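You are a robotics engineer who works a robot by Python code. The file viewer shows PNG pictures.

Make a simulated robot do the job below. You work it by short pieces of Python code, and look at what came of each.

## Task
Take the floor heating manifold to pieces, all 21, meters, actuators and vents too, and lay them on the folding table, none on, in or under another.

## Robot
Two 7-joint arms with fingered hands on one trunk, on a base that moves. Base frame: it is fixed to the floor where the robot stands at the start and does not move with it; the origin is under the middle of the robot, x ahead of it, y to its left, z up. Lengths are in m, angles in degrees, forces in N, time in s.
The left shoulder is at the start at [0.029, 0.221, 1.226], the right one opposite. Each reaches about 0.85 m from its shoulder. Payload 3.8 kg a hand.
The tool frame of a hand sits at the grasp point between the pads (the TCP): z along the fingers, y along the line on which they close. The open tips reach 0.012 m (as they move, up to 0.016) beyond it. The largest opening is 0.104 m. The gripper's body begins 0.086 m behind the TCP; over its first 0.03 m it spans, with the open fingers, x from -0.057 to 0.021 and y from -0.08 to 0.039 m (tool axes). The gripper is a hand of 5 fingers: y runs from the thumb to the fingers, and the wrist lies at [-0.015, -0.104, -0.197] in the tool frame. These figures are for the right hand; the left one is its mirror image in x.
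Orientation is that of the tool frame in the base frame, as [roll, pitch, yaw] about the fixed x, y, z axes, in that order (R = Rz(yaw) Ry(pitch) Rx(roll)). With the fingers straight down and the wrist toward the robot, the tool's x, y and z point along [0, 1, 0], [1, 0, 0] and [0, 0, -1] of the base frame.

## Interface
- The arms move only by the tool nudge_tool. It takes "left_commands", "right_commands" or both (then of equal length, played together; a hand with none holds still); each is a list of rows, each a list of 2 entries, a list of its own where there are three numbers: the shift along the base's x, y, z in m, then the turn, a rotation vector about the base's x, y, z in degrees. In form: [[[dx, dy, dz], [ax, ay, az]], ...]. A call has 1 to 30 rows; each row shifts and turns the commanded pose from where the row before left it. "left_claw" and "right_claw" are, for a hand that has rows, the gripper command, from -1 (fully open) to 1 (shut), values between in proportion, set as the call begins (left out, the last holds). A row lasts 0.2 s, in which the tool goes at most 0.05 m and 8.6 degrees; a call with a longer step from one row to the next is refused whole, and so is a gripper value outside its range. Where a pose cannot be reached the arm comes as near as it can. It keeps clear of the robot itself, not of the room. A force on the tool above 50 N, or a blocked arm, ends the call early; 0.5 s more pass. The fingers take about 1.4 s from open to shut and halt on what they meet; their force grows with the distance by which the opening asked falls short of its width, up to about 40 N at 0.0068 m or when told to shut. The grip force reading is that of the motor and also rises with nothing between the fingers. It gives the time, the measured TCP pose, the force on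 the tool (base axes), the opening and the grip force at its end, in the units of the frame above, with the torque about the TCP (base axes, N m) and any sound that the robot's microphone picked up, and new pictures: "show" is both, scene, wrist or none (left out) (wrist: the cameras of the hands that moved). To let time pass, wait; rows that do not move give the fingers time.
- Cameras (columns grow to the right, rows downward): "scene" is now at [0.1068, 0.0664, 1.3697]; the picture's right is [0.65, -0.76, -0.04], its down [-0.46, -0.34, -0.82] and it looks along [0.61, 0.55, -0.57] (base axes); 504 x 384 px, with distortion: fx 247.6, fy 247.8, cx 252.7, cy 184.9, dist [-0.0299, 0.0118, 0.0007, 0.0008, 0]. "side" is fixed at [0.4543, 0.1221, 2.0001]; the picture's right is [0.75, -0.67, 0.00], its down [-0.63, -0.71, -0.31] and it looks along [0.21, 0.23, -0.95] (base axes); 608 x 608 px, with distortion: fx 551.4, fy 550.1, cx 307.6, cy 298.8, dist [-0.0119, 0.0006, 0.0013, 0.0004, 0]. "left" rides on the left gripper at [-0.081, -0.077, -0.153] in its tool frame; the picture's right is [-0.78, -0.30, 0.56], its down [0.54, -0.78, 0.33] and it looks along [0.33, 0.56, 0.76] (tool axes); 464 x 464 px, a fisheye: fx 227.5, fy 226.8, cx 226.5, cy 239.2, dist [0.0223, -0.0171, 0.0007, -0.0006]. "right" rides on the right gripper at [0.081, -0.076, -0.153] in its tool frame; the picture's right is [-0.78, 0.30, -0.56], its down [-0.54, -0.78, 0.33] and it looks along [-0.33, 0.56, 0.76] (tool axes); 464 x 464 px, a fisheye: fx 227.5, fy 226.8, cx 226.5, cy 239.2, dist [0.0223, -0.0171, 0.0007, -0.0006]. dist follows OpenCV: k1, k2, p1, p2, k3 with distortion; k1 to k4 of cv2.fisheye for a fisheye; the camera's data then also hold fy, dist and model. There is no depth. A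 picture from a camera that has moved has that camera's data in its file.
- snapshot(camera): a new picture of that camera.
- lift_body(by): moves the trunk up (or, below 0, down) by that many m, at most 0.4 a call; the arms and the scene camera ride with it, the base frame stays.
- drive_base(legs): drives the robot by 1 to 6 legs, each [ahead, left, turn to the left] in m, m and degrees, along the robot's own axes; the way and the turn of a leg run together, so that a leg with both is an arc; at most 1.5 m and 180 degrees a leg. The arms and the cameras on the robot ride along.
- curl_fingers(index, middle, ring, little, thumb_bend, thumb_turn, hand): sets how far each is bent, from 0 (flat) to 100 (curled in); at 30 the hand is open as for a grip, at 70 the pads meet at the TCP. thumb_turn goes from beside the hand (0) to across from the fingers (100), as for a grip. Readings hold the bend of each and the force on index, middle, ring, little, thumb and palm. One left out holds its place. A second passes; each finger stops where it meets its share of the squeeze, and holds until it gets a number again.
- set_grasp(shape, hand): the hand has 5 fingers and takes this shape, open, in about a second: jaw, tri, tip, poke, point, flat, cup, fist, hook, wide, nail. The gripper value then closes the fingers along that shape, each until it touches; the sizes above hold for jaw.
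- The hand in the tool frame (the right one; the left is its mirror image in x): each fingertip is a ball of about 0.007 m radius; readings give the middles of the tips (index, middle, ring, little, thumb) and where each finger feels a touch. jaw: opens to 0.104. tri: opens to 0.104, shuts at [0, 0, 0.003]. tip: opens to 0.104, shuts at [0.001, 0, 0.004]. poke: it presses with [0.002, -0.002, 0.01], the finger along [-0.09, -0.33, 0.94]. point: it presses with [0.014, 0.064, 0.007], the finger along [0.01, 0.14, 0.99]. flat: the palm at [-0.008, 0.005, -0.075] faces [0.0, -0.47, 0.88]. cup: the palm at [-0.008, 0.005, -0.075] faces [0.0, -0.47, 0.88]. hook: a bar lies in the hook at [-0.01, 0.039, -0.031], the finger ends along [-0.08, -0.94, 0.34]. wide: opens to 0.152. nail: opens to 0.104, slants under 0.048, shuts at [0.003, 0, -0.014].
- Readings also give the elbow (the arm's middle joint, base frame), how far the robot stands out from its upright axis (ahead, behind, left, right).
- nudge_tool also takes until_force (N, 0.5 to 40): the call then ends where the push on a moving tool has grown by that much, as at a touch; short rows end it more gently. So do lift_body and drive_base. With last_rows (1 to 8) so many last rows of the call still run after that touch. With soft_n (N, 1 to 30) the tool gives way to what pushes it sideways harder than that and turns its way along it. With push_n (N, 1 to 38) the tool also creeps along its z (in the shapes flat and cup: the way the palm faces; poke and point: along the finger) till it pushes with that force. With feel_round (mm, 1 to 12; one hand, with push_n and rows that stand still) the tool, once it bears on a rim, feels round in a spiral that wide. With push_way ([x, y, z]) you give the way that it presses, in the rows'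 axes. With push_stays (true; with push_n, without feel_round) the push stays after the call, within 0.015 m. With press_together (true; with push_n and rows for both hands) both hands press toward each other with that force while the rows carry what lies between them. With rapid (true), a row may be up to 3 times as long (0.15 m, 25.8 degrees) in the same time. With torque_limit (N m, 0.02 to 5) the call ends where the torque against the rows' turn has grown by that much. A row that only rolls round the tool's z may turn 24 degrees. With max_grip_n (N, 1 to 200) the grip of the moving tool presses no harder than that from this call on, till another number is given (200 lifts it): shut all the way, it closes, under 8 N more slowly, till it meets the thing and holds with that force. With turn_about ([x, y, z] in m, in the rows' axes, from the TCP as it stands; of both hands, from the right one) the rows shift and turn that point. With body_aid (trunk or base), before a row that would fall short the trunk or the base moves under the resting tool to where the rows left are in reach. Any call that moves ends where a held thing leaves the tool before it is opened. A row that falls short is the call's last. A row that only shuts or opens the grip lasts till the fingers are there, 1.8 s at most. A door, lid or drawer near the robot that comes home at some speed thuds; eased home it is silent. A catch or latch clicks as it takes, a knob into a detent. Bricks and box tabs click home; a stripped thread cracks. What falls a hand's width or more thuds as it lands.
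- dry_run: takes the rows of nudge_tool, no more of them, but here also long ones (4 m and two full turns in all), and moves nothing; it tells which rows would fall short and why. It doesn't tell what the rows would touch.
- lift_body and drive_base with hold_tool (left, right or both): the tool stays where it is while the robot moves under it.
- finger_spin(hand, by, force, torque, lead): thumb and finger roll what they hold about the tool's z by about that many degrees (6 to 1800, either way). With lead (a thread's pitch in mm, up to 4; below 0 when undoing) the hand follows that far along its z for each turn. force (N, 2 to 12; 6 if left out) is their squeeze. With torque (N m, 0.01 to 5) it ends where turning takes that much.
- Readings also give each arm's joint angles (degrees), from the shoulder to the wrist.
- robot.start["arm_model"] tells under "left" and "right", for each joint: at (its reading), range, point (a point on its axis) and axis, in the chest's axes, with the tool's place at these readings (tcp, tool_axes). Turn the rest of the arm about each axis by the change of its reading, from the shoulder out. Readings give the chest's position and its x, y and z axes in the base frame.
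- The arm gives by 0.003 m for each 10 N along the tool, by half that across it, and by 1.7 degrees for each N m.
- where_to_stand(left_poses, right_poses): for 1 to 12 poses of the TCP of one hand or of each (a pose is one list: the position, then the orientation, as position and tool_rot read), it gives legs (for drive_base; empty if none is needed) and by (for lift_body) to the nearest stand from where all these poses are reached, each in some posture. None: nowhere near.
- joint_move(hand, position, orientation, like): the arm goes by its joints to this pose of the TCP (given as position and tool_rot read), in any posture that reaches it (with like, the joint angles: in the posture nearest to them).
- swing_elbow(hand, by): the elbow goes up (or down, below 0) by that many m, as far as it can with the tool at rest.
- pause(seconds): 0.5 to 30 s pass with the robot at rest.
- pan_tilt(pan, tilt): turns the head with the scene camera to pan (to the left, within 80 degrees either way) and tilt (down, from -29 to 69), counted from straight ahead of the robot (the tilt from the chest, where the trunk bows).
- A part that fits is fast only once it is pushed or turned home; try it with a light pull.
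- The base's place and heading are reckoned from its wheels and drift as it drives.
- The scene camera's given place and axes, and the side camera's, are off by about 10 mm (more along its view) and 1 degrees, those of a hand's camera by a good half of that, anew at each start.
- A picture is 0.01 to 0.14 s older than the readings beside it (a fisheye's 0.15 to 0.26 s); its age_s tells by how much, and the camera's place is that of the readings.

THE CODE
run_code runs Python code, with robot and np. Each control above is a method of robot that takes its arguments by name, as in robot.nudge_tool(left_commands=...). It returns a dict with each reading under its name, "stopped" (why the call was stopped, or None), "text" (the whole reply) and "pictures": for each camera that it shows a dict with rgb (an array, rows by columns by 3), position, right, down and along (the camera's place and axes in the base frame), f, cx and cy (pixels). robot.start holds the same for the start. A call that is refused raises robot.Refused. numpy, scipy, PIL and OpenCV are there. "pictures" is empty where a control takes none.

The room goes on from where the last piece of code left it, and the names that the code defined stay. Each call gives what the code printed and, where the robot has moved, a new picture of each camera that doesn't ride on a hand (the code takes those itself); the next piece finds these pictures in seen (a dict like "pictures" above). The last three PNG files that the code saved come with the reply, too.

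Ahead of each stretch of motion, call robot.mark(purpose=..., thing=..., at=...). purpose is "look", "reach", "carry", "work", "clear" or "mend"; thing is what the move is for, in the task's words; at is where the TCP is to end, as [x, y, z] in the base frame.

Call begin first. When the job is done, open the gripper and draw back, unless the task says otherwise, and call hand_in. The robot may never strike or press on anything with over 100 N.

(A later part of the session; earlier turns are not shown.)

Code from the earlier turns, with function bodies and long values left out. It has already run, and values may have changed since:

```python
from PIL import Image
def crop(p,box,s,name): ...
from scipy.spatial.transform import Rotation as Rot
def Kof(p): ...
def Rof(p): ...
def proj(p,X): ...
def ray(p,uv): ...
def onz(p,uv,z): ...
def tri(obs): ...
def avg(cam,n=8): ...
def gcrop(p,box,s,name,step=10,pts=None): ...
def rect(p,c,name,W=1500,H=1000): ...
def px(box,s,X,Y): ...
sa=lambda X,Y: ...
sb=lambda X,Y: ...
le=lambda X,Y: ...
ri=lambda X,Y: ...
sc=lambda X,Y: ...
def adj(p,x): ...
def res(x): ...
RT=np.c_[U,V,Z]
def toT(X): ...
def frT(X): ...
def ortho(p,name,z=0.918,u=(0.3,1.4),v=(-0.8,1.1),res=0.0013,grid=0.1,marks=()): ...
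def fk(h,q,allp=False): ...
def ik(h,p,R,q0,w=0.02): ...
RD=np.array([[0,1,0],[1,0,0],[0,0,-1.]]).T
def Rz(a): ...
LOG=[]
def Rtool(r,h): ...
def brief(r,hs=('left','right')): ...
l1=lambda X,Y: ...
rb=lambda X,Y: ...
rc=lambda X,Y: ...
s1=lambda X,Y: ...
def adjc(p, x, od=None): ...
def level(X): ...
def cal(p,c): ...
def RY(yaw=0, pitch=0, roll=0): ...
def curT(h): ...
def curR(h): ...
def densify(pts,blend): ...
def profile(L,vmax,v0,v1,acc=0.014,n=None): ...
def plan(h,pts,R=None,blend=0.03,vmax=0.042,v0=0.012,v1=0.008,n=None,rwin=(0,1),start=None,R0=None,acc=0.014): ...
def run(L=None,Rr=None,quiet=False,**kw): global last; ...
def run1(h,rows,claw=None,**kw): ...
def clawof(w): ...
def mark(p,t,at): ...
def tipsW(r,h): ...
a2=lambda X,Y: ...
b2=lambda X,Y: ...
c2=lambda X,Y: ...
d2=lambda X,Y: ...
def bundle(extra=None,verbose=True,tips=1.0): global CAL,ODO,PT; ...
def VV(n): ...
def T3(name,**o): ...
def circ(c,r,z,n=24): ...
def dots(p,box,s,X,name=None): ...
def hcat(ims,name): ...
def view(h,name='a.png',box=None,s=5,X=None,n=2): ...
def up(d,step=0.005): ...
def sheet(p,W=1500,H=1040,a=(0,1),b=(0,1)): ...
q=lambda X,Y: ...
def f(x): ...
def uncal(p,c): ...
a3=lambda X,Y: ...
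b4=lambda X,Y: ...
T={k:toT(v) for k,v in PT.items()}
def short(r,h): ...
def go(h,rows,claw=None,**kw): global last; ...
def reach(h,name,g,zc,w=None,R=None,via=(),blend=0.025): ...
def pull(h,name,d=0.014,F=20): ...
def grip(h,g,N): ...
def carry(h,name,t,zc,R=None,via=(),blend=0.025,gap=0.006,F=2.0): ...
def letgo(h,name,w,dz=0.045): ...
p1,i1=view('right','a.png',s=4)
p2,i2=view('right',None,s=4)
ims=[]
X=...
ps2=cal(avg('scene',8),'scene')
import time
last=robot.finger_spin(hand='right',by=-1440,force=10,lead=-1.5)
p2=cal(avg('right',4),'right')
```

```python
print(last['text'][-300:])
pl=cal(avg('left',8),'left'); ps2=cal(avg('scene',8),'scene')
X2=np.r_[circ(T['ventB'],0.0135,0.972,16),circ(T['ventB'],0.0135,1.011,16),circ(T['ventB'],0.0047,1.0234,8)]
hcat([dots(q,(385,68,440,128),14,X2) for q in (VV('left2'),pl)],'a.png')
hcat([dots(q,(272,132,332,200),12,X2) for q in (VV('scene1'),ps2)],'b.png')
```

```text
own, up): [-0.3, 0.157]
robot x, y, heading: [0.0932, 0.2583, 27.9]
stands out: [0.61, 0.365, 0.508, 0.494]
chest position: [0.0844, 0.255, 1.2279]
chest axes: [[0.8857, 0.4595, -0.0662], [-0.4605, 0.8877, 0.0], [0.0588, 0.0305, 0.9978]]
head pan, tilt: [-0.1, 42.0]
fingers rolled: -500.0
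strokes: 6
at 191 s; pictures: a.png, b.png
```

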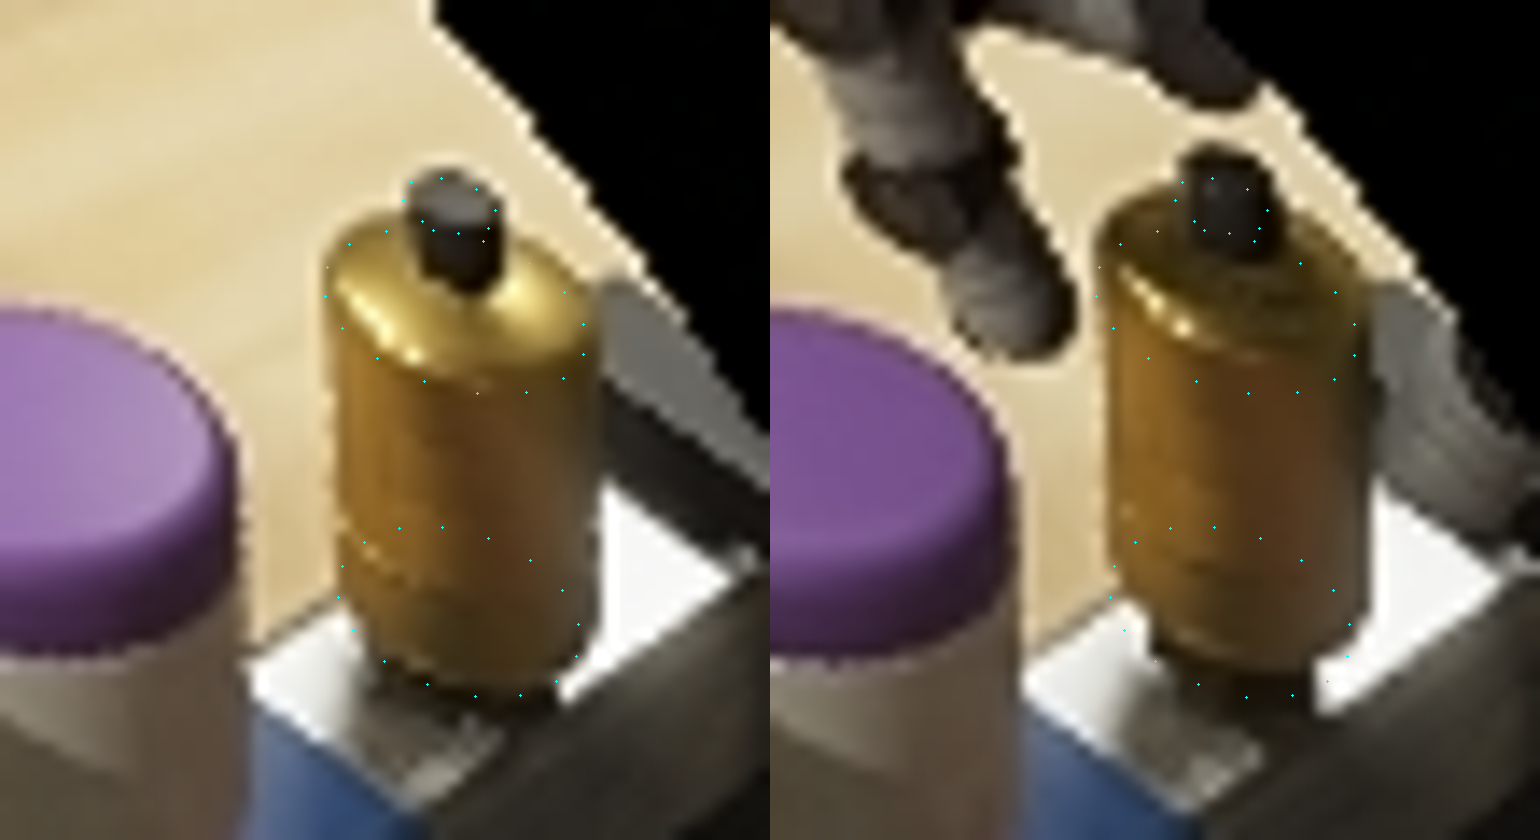

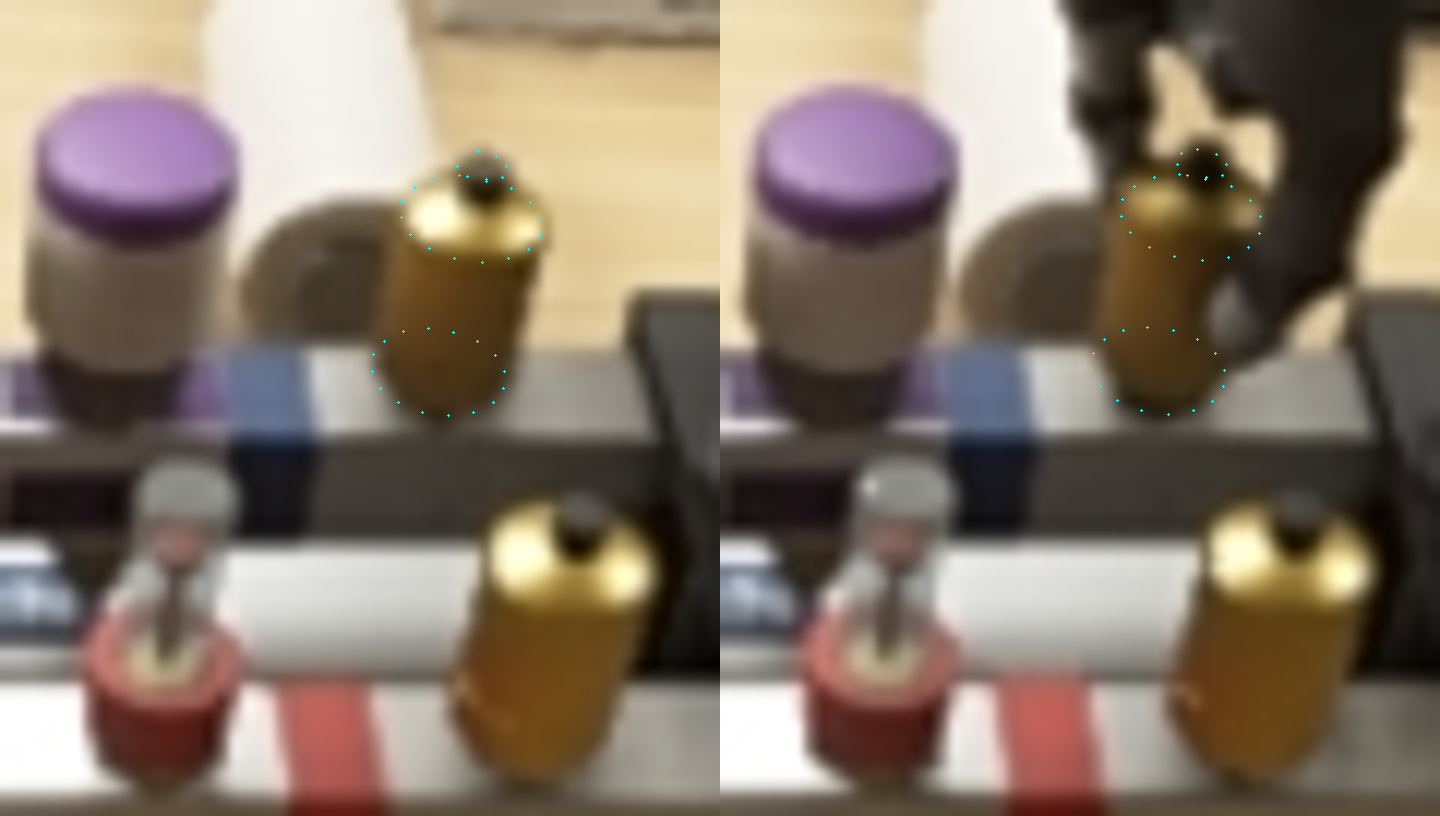

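```python
def spin(h,by=-1440,force=10,lead=-1.5):
    global last
    last=robot.finger_spin(hand=h,by=by,force=force,lead=lead); LOG.append(last); short(last,h)
    print('  rolled',last.get('fingers rolled'),'strokes',last.get('strokes'),last['stopped'],'rot',np.round(Rot.from_matrix(RT.T@curR(h)@RD.T).as_rotvec(degrees=True),1)); return last
spin('right')
pl2=cal(avg('left',6),'left')
hcat([dots(q,(385,58,440,128),12,X2) for q in (pl,pl2)],'a.png')
```

```text
t=261.7 right [0.7646 0.054  1.0081] F [-0.1  0.4 -0.2] w 0.0329 g 0.1 [0.1, 0.0, 0.1, 0.0, 0.0, 0.0]  []
  rolled -540.0 strokes 7 None rot [-0.9 -1.6 20.3]
at 262 s; pictures: scene, side, a.png
```

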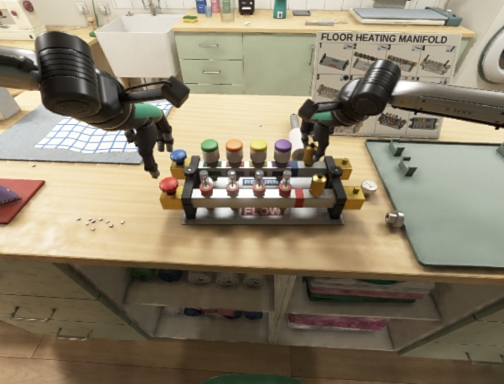

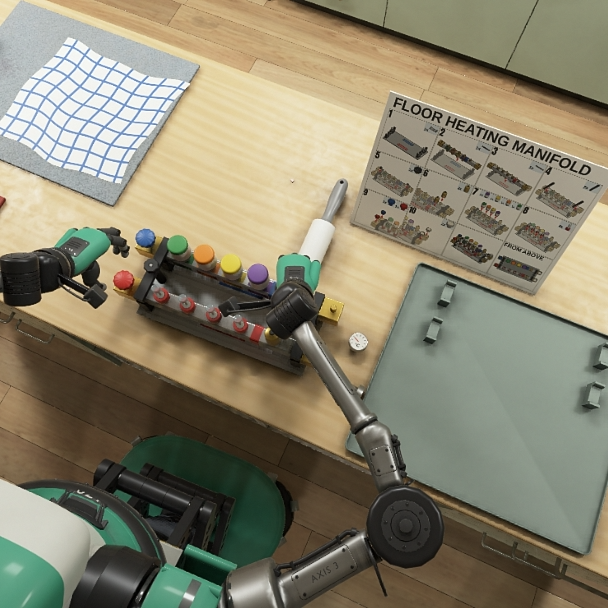

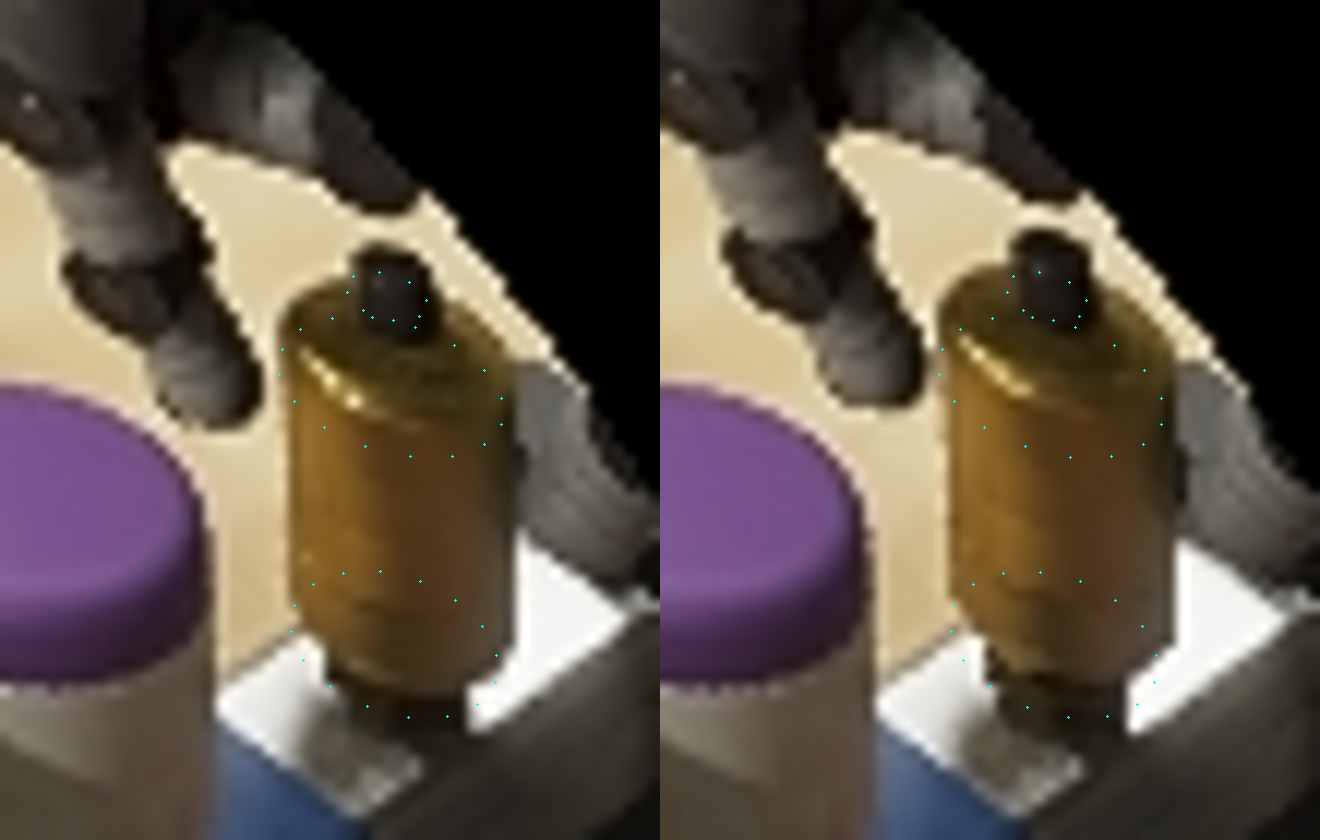

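```python
spin('right')
pl3=cal(avg('left',6),'left')
hcat([dots(q,(385,48,440,128),11,X2) for q in (pl2,pl3)],'a.png')
```

```text
t=277.4 right [0.7635 0.0538 1.0124] F [-0.5  0.7 -0.5] w 0.0232 g 10.0 [8.9, 0.0, 0.0, 0.0, 8.9, 0.0] it has come off its thread and is still held ['right_touch: [[0.0001, 0.0148, 0.0043], -, -, -, [0.0001, -0.0147, 0.0033]]']
  rolled -120.0 strokes 2 it has come off its thread and is still held rot [-1.2 -1.8 20.3]
at 277 s; pictures: scene, side, a.png
```

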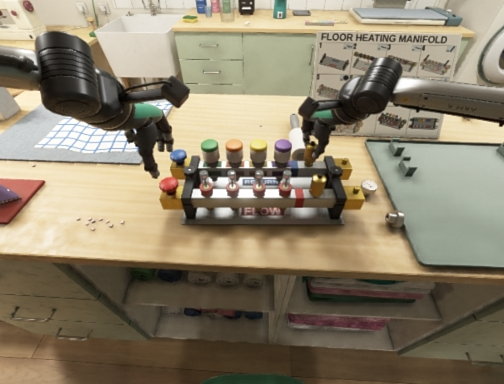

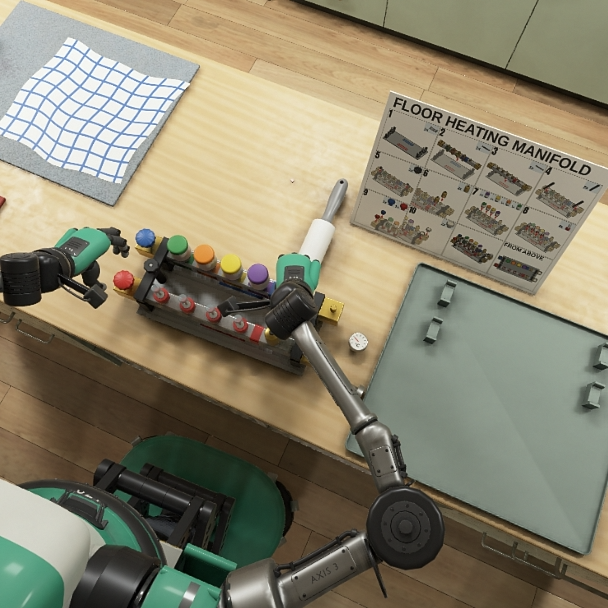

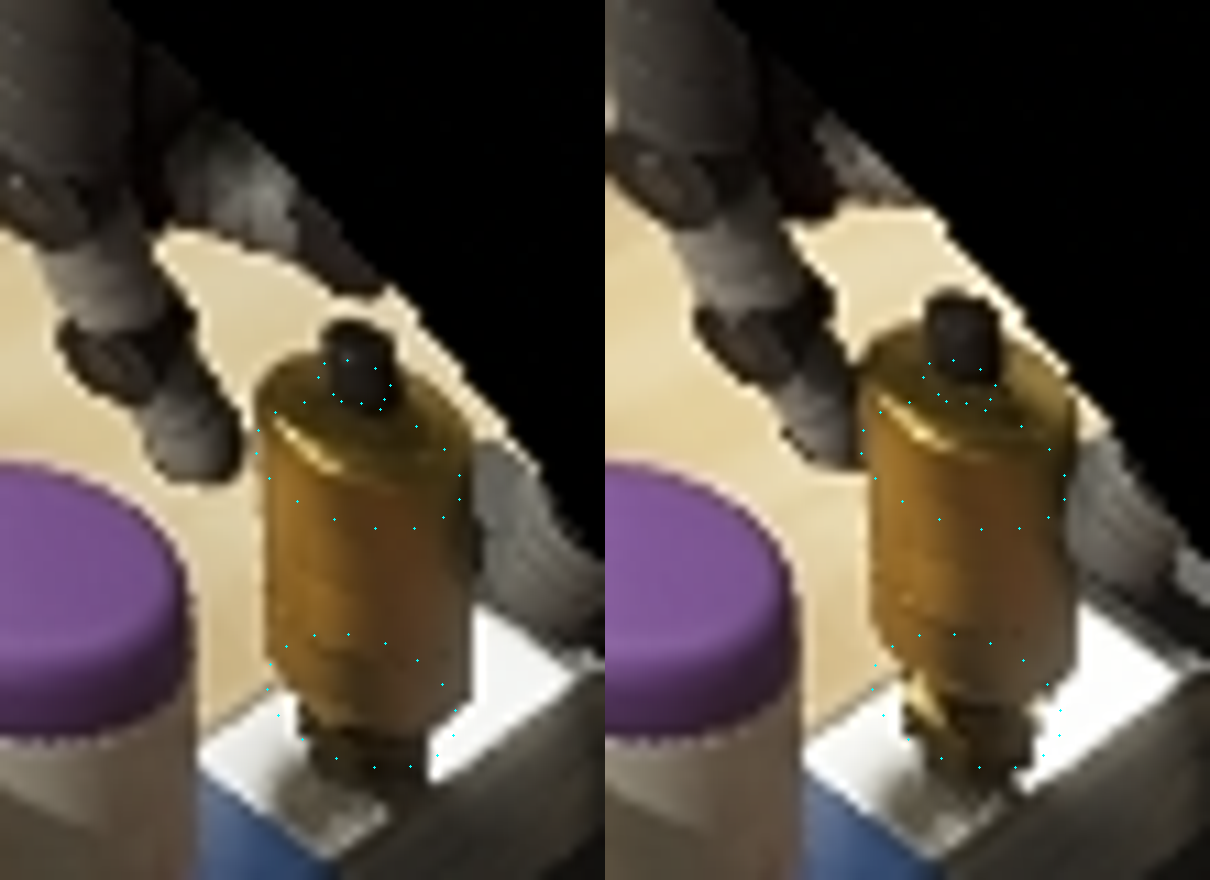

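```python
def yawof(h): 
    y=RT.T@curR(h)[:,1]; return np.degrees(np.arctan2(y[1],y[0]))
def keep(h,yaw): return Rz(yaw-yawof(h))@curR(h)
mark('carry','rear vent',[0.89,-0.097,0.931])
r=go('right',up(0.012,0.006),until_force=5); assert not r['stopped']
carry('right','rear vent',[0.89,-0.097,0.931],1.045,R=keep('right',0),blend=[0.012,0.04])
_,i1=view('right','a.png',s=4)
```

```text
t=278.3 right [0.7627 0.0543 1.0257] F [ 0.4 -0.1 -1.2] w 0.0232 g 9.7 [8.9, 0.1, 0.1, 0.0, 9.0, 0.0]  ['right_touch: [[0.0001, 0.0153, 0.0042], -, -, -, [-0.0002, -0.0139, 0.0034]]']
t=280.7 right [ 0.8902 -0.0962  0.9387] F [ 0.8 -0.3 -0.8] w 0.0232 g 10.4 [8.6, 0.0, 0.1, 0.0, 8.7, 0.0]  ['right_touch: [[-0.0004, 0.0154, 0.0044], -, -, -, [-0.0003, -0.0137, 0.0035]]']
t=282.2 right [ 0.89   -0.0973  0.93  ] F [ 0.4  0.3 -0.6] w 0.0232 g 10.0 [9.2, 0.0, 0.0, 0.0, 8.9, 0.0] stopped in row 5 (right hand): the force on the tool changed by as muc ['right_touch: [[-0.0002, 0.015, 0.0038], -, -, -, [0.0003, -0.0141, 0.0029]]']
at 282 s; pictures: scene, side, a.png
```

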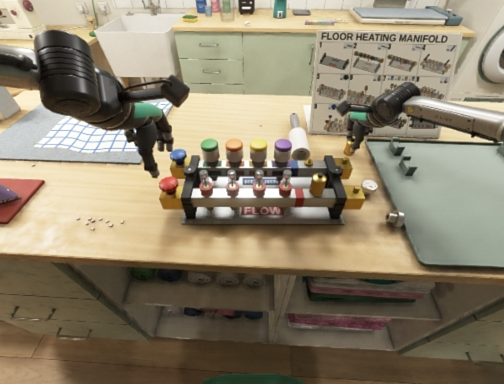

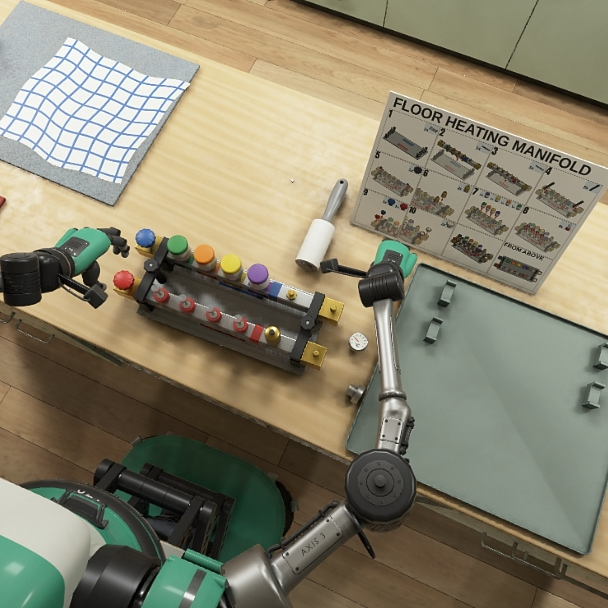

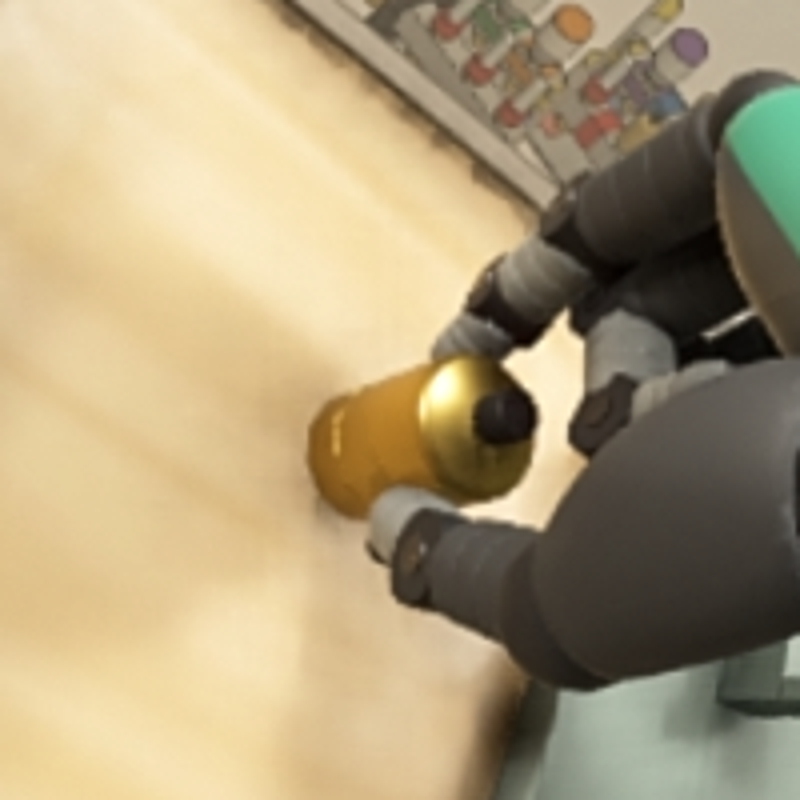

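```python
pS=cal(avg('right',6),'right'); Image.fromarray(sheet(pS)).save('b.png')
letgo('right','rear vent',0.046,0.05)
g=[0.6688,0.0532,1.0015]
reach('right','front vent',g,1.055,blend=0.035)
grip('right',g,10); print(last['right_fingertips'])
_,i1=view('right','a.png',s=4)
```

```text
t=284.7 right [ 0.8904 -0.0976  0.9832] F [-0.3  0.  -0.7] w 0.0459 g 0.1 [0.1, 0.0, 0.1, 0.0, 0.1, 0.1]  []
t=287.7 right [0.6691 0.052  1.0012] F [ 0.5  0.3 -0.3] w 0.0459 g 0.0 [0.0, 0.1, 0.0, 0.0, 0.0, 0.0]  []
t=289.8 right [0.6693 0.0518 1.0009] F [ 0.3 -0.4  0. ] w 0.0238 g 9.2 [9.2, 0.1, 0.0, 0.0, 8.7, 0.1]  ['right_touch: [[0.0012, 0.0126, 0.0036], -, -, -, [0.0014, -0.0149, 0.0029]]']
[[-0.0004, 0.0177, 0.0046], [-0.0089, -0.0029, -0.056], [-0.0252, -0.0064, -0.0641], [-0.0355, -0.0075, -0.0697], [0.0001, -0.0213, 0.0026]]
at 290 s; pictures: scene, side, b.png, a.png
```

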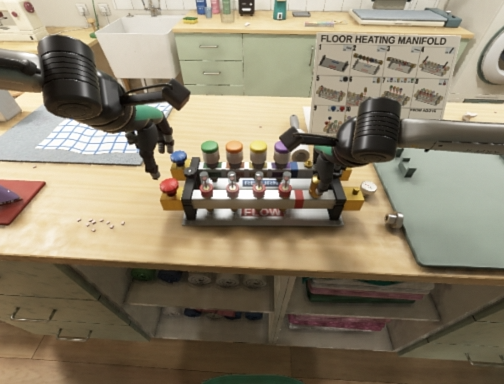

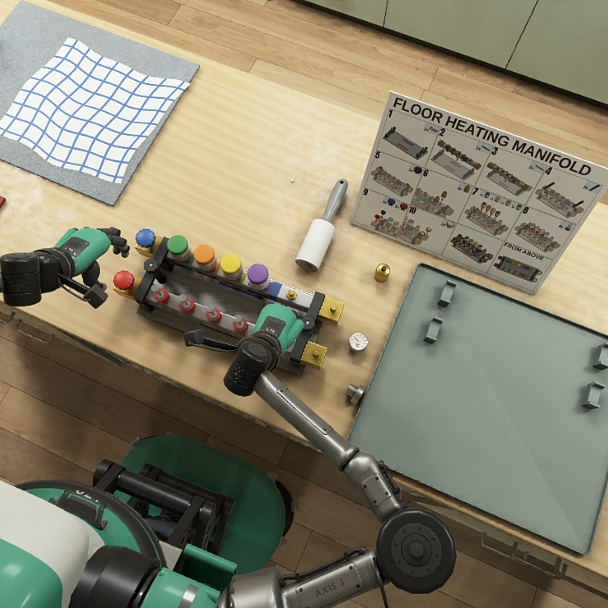

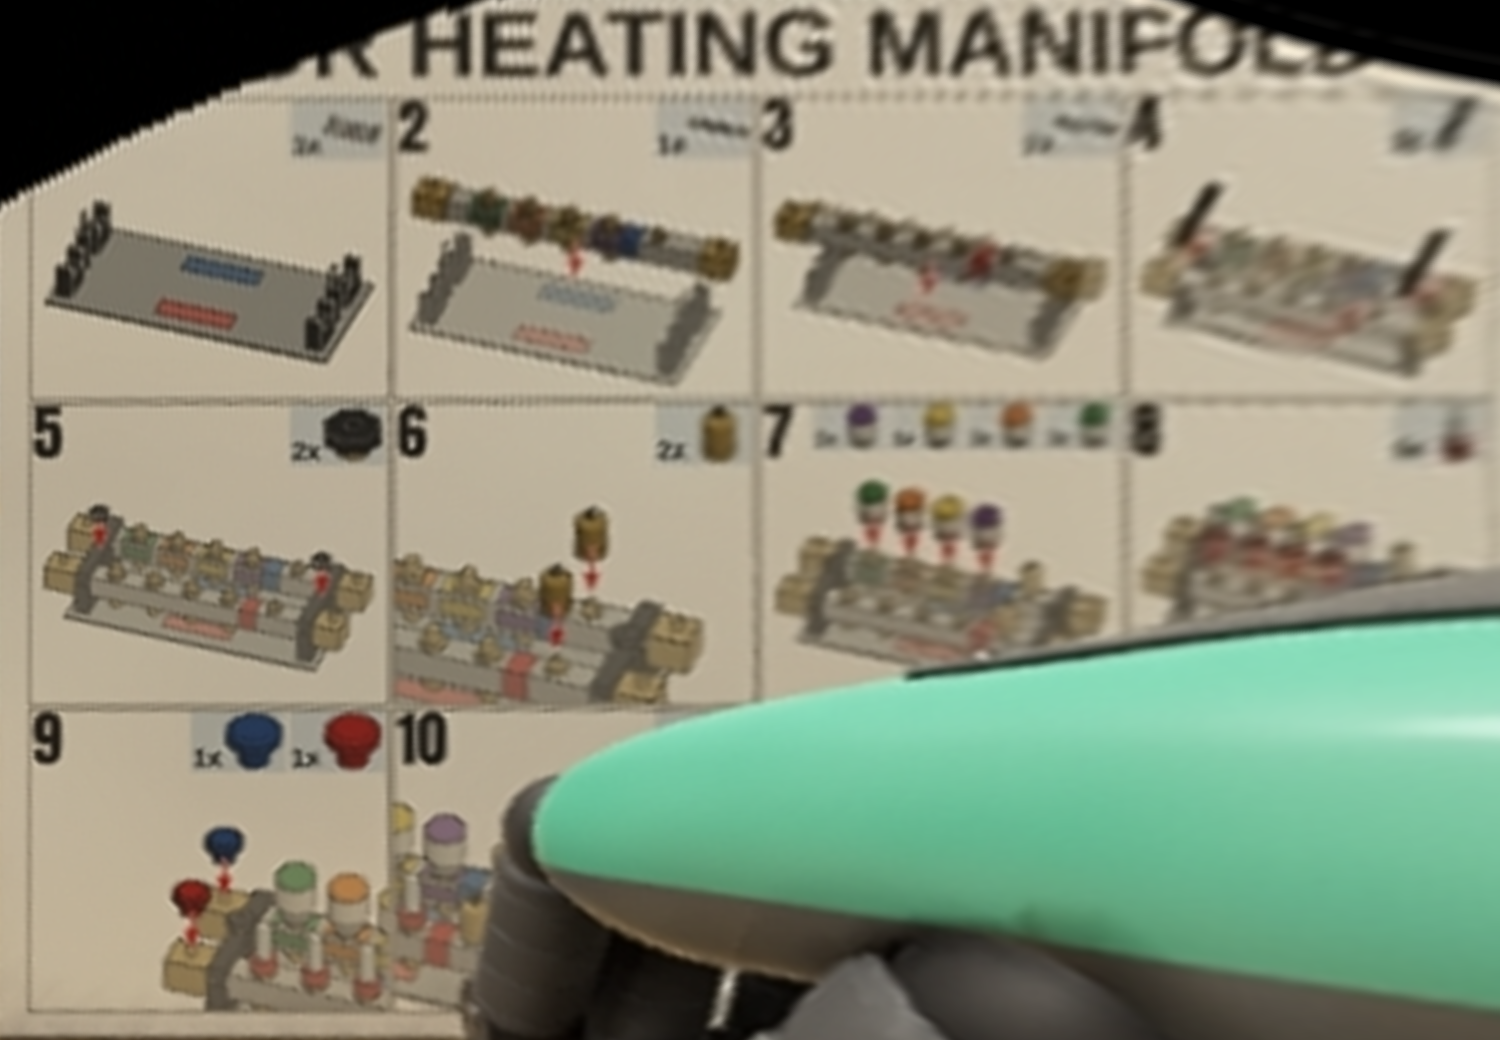

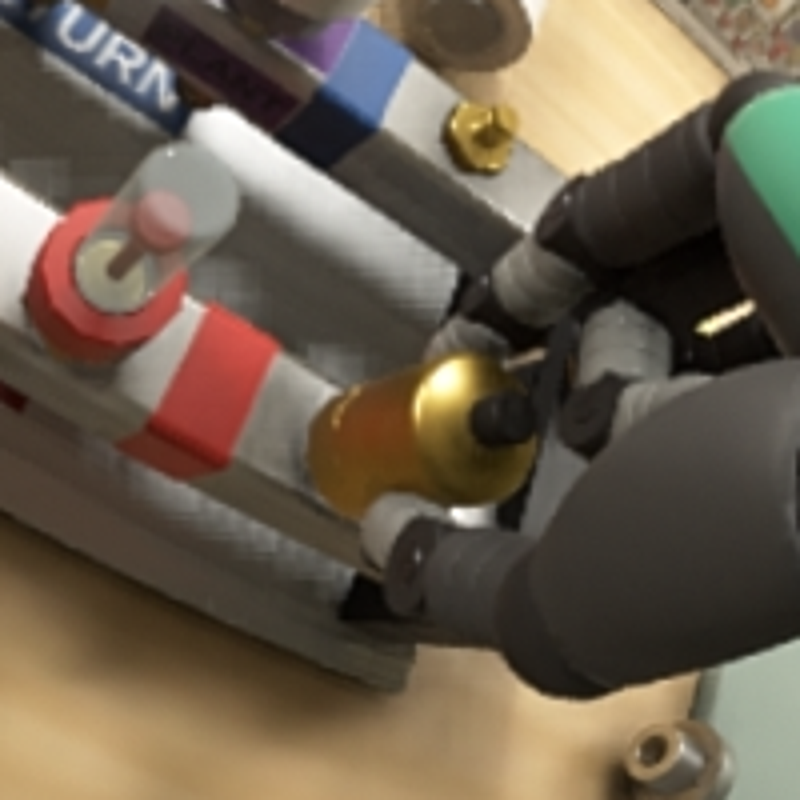

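```python
mark('work','front vent',[0.6688,0.0532,1.008])
pl0=cal(avg('left',3),'left'); ps0=cal(avg('scene',3),'scene')
last=robot.finger_spin(hand='right',by=-1080,force=10); LOG.append(last); brief(last,['right'])
pr,i2=view('right',None,s=4); hcat([i1,i2],'a.png')
```

```text
t=300.6 stopped=it turns too hard, or the strokes slip, at about 0.20 N m
 right T=[0.6687 0.0523 1.0014] rot=[ 0.   0.2 -0.2] F=[ 0.6  0.3 -0.8] M=[-0.01 -0.02 -0.03] w=0.0271 g=0.2 ff=[0.1, 0.0, 0.0, 0.0, 0.0, 0.1]
 * fingers rolled: -139.0
 * strokes: 5
at 301 s; pictures: scene, side, a.png
```

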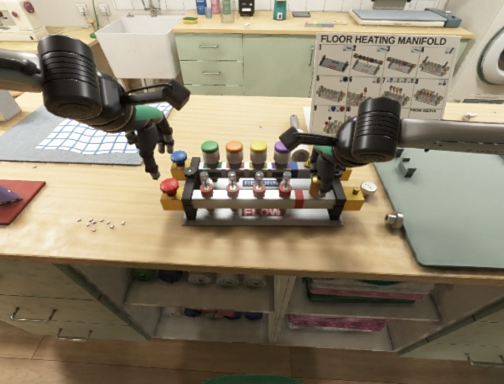

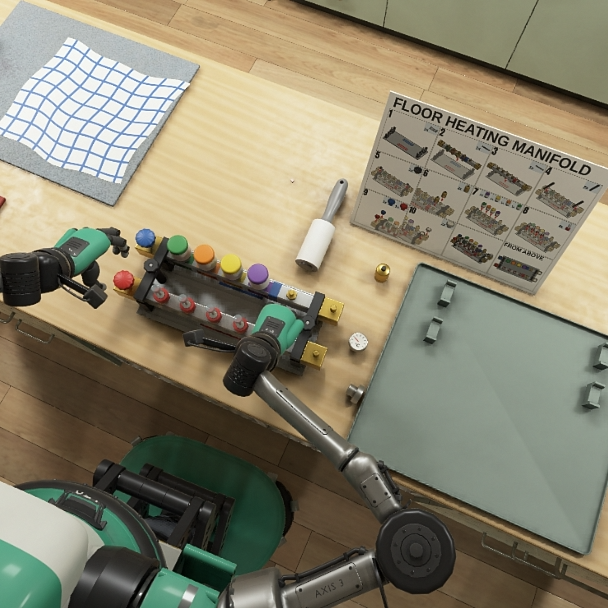

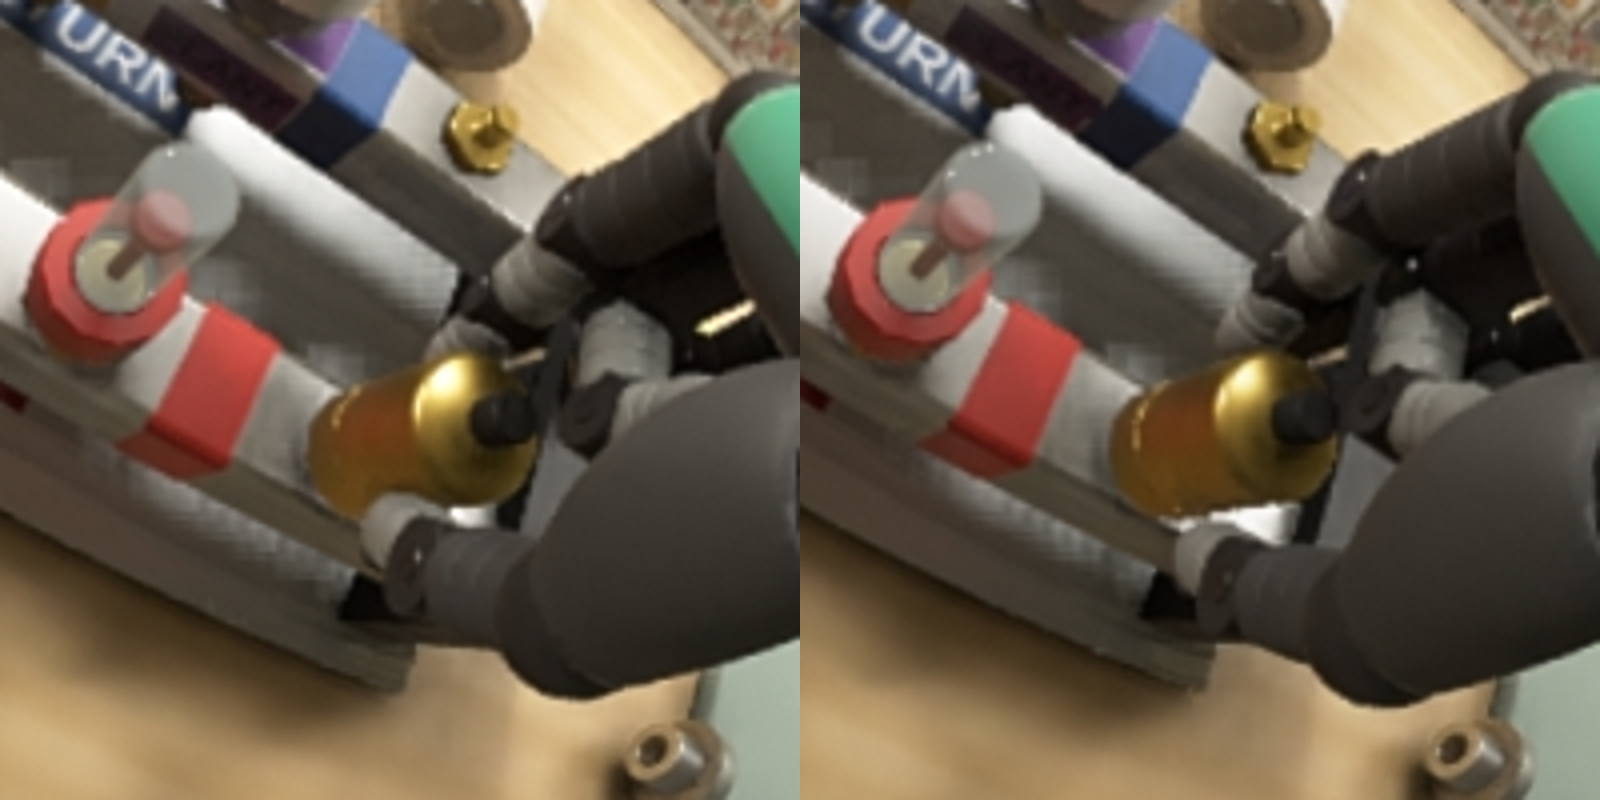

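```python
spin('right')
pr2=cal(avg('right',3),'right')
X2=np.r_[circ(T['ventF'],0.0135,0.972,16),circ(T['ventF'],0.0135,1.011,16),circ(T['ventF'],0.0047,1.0234,8),circ(T['m4'],0.007,0.9886,12)]
ps1=cal(avg('scene',4),'scene')
hcat([dots(q,(125,195,275,340),5.3,X2) for q in (pr,pr2)],'a.png')
hcat([dots(q,(275,150,345,215),11,X2) for q in (ps0,ps1)],'b.png')
```

```text
t=364.4 right [0.6807 0.0594 0.9995] F [-0.1 -1.2  0.7] w 0.0527 g 0.1 [0.9, 0.2, 0.0, 0.0, 0.1, 0.1]  ['right_touch: [[-0.0013, 0.0272, 0.0032], -, -, -, -]']
  rolled -257.0 strokes 6 None rot [   0.1   -1.8 -134.4]
at 364 s; pictures: scene, side, a.png, b.png
```

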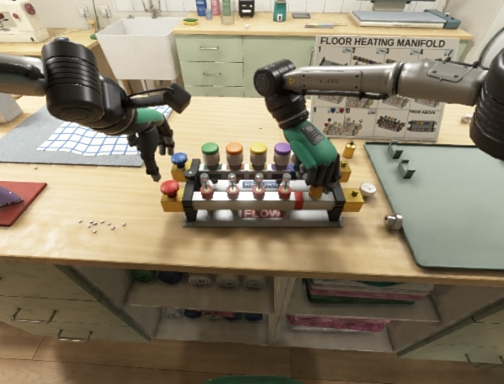

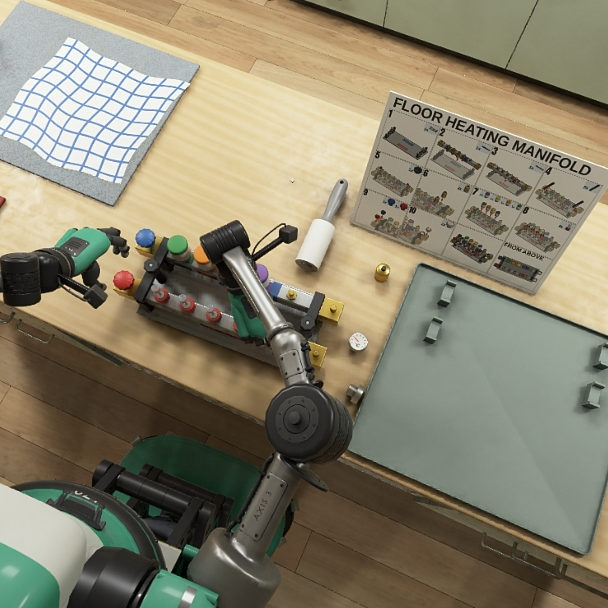

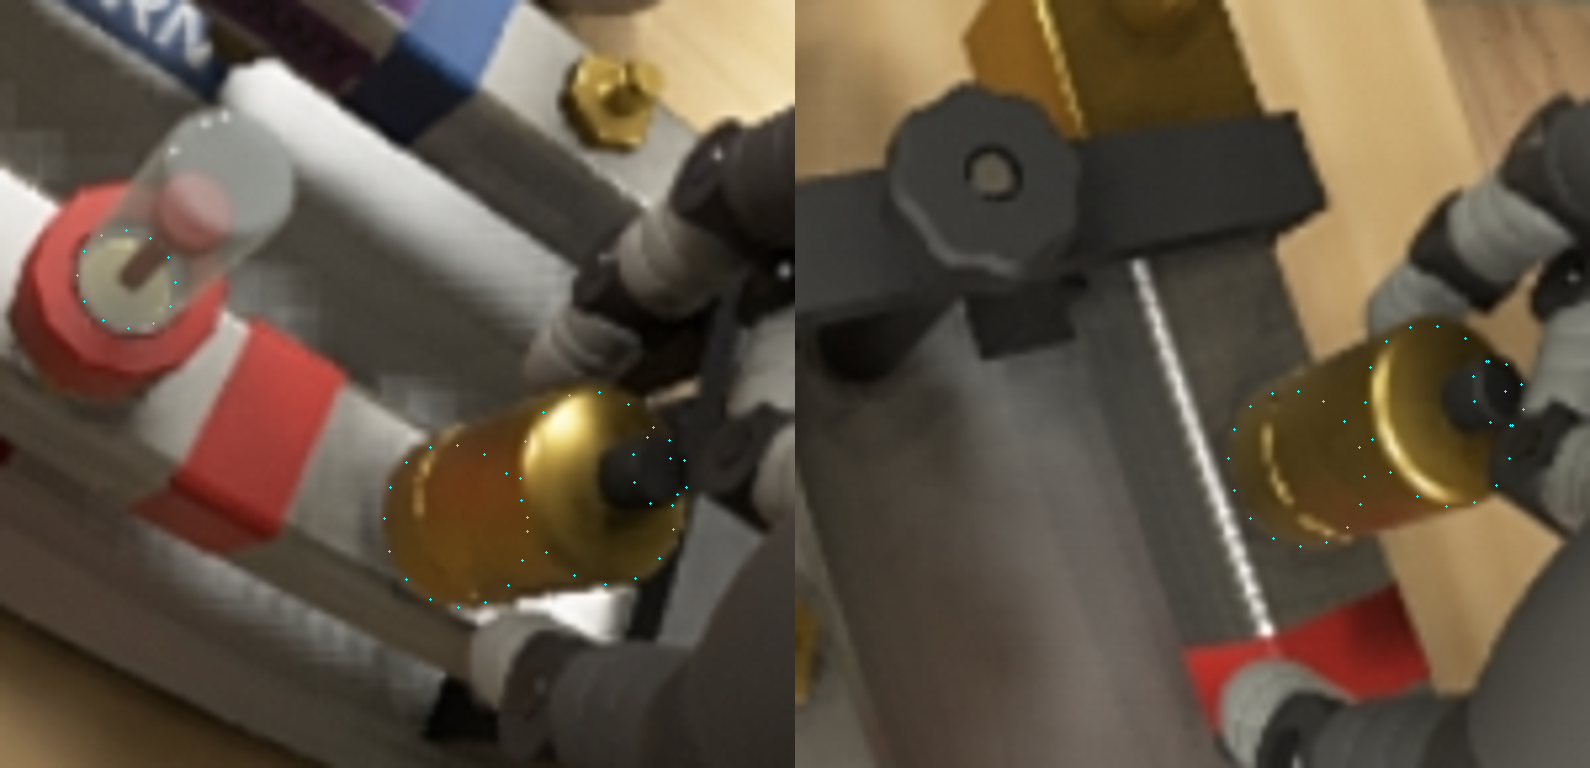

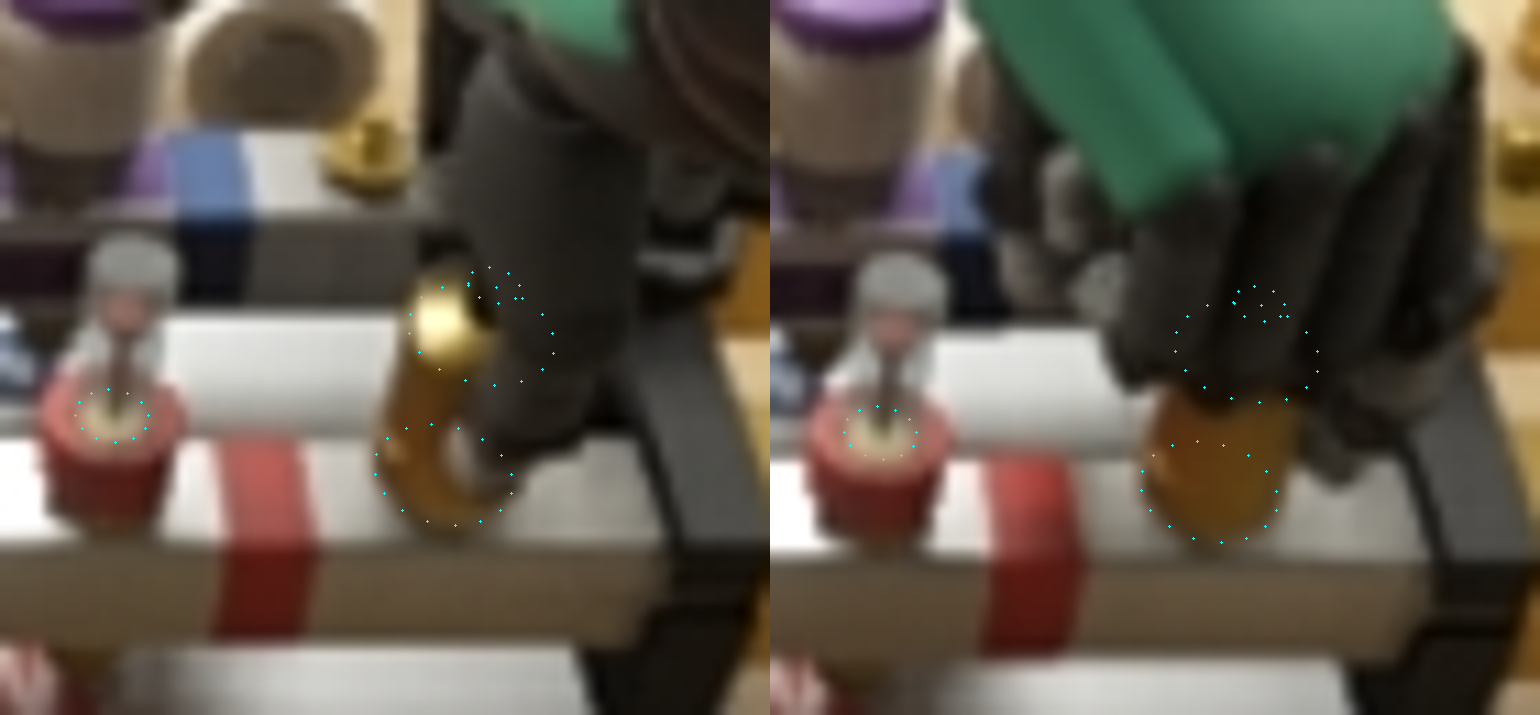

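```python
print(last['right_joint angles'],[l for l in last['text'].split('\n') if 'allow' in l])
cv=np.array([0.6686,0.0532,1.003])
mark('mend','front vent',cv)
go('right',plan('right',[cv],RY(-134),v0=0.005,v1=0.005),clawof(0.044))
grip('right',cv,25); print(last['right_fingertips'])
mark('work','front vent',cv)
for i in range(2):
    r=go('right',[[[0,0,0],[0,0,7]]]*3,torque_limit=0.6); print(np.round(toT(r['right_torque']),2),yawof('right'),r['right_fingertips'])
_,i1=view('right','a.png',s=4)
```

```text
[102.9, 14.5, -111.6, 68.9, -71.8, 113.3, 5.9] []
t=365.5 right [0.6676 0.0529 1.0033] F [-1.1 -0.3  0.3] w 0.0437 g 0.1 [0.0, 0.1, 0.0, 0.0, 0.1, 0.0]  []
t=367.2 right [0.6678 0.0526 1.0031] F [ 0.3  0.2 -0.3] w 0.0218 g 25.3 [22.0, 0.0, 0.0, 0.0, 22.4, 0.0]  ['right_touch: [[0.0, 0.0138, 0.0042], -, -, -, [0.0003, -0.0137, 0.0034]]']
[[0.0005, 0.0167, 0.0034], [-0.0087, -0.0045, -0.0529], [-0.0247, -0.0073, -0.0613], [-0.0358, -0.0074, -0.0658], [-0.0018, -0.0194, 0.0031]]
t=368.2 right [0.6672 0.053  1.0031] F [-1.3 -0.9  0. ] w 0.0217 g 24.7 [24.1, 0.0, 0.0, 0.0, 22.4, 0.0]  ['right_touch: [[-0.0006, 0.014, 0.0044], -, -, -, [0.0019, -0.0139, 0.0017]]']
[ 0.04 -0.01 -0.04] -113.2 [[-0.0005, 0.0187, 0.0041], [-0.0082, -0.0035, -0.0581], [-0.0252, -0.0044, -0.0658], [-0.037, -0.0052, -0.0694], [0.0023, -0.0189, 0.0017]]
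t=369.2 right [0.6675 0.0526 1.0033] F [-0.4 -2.4 -0.6] w 0.0217 g 25.3 [24.9, 0.0, 0.1, 0.0, 22.0, 0.0]  ['right_touch: [[0.0008, 0.0144, 0.0048], -, -, -, [0.0019, -0.014, 0.0024]]']
[-0.   -0.01 -0.02] -91.9 [[-0.0005, 0.0187, 0.0041], [-0.0082, -0.0035, -0.0581], [-0.0252, -0.0044, -0.0658], [-0.037, -0.0052, -0.0694], [0.0015, -0.0195, 0.0019]]
at 369 s; pictures: scene, side, a.png
```

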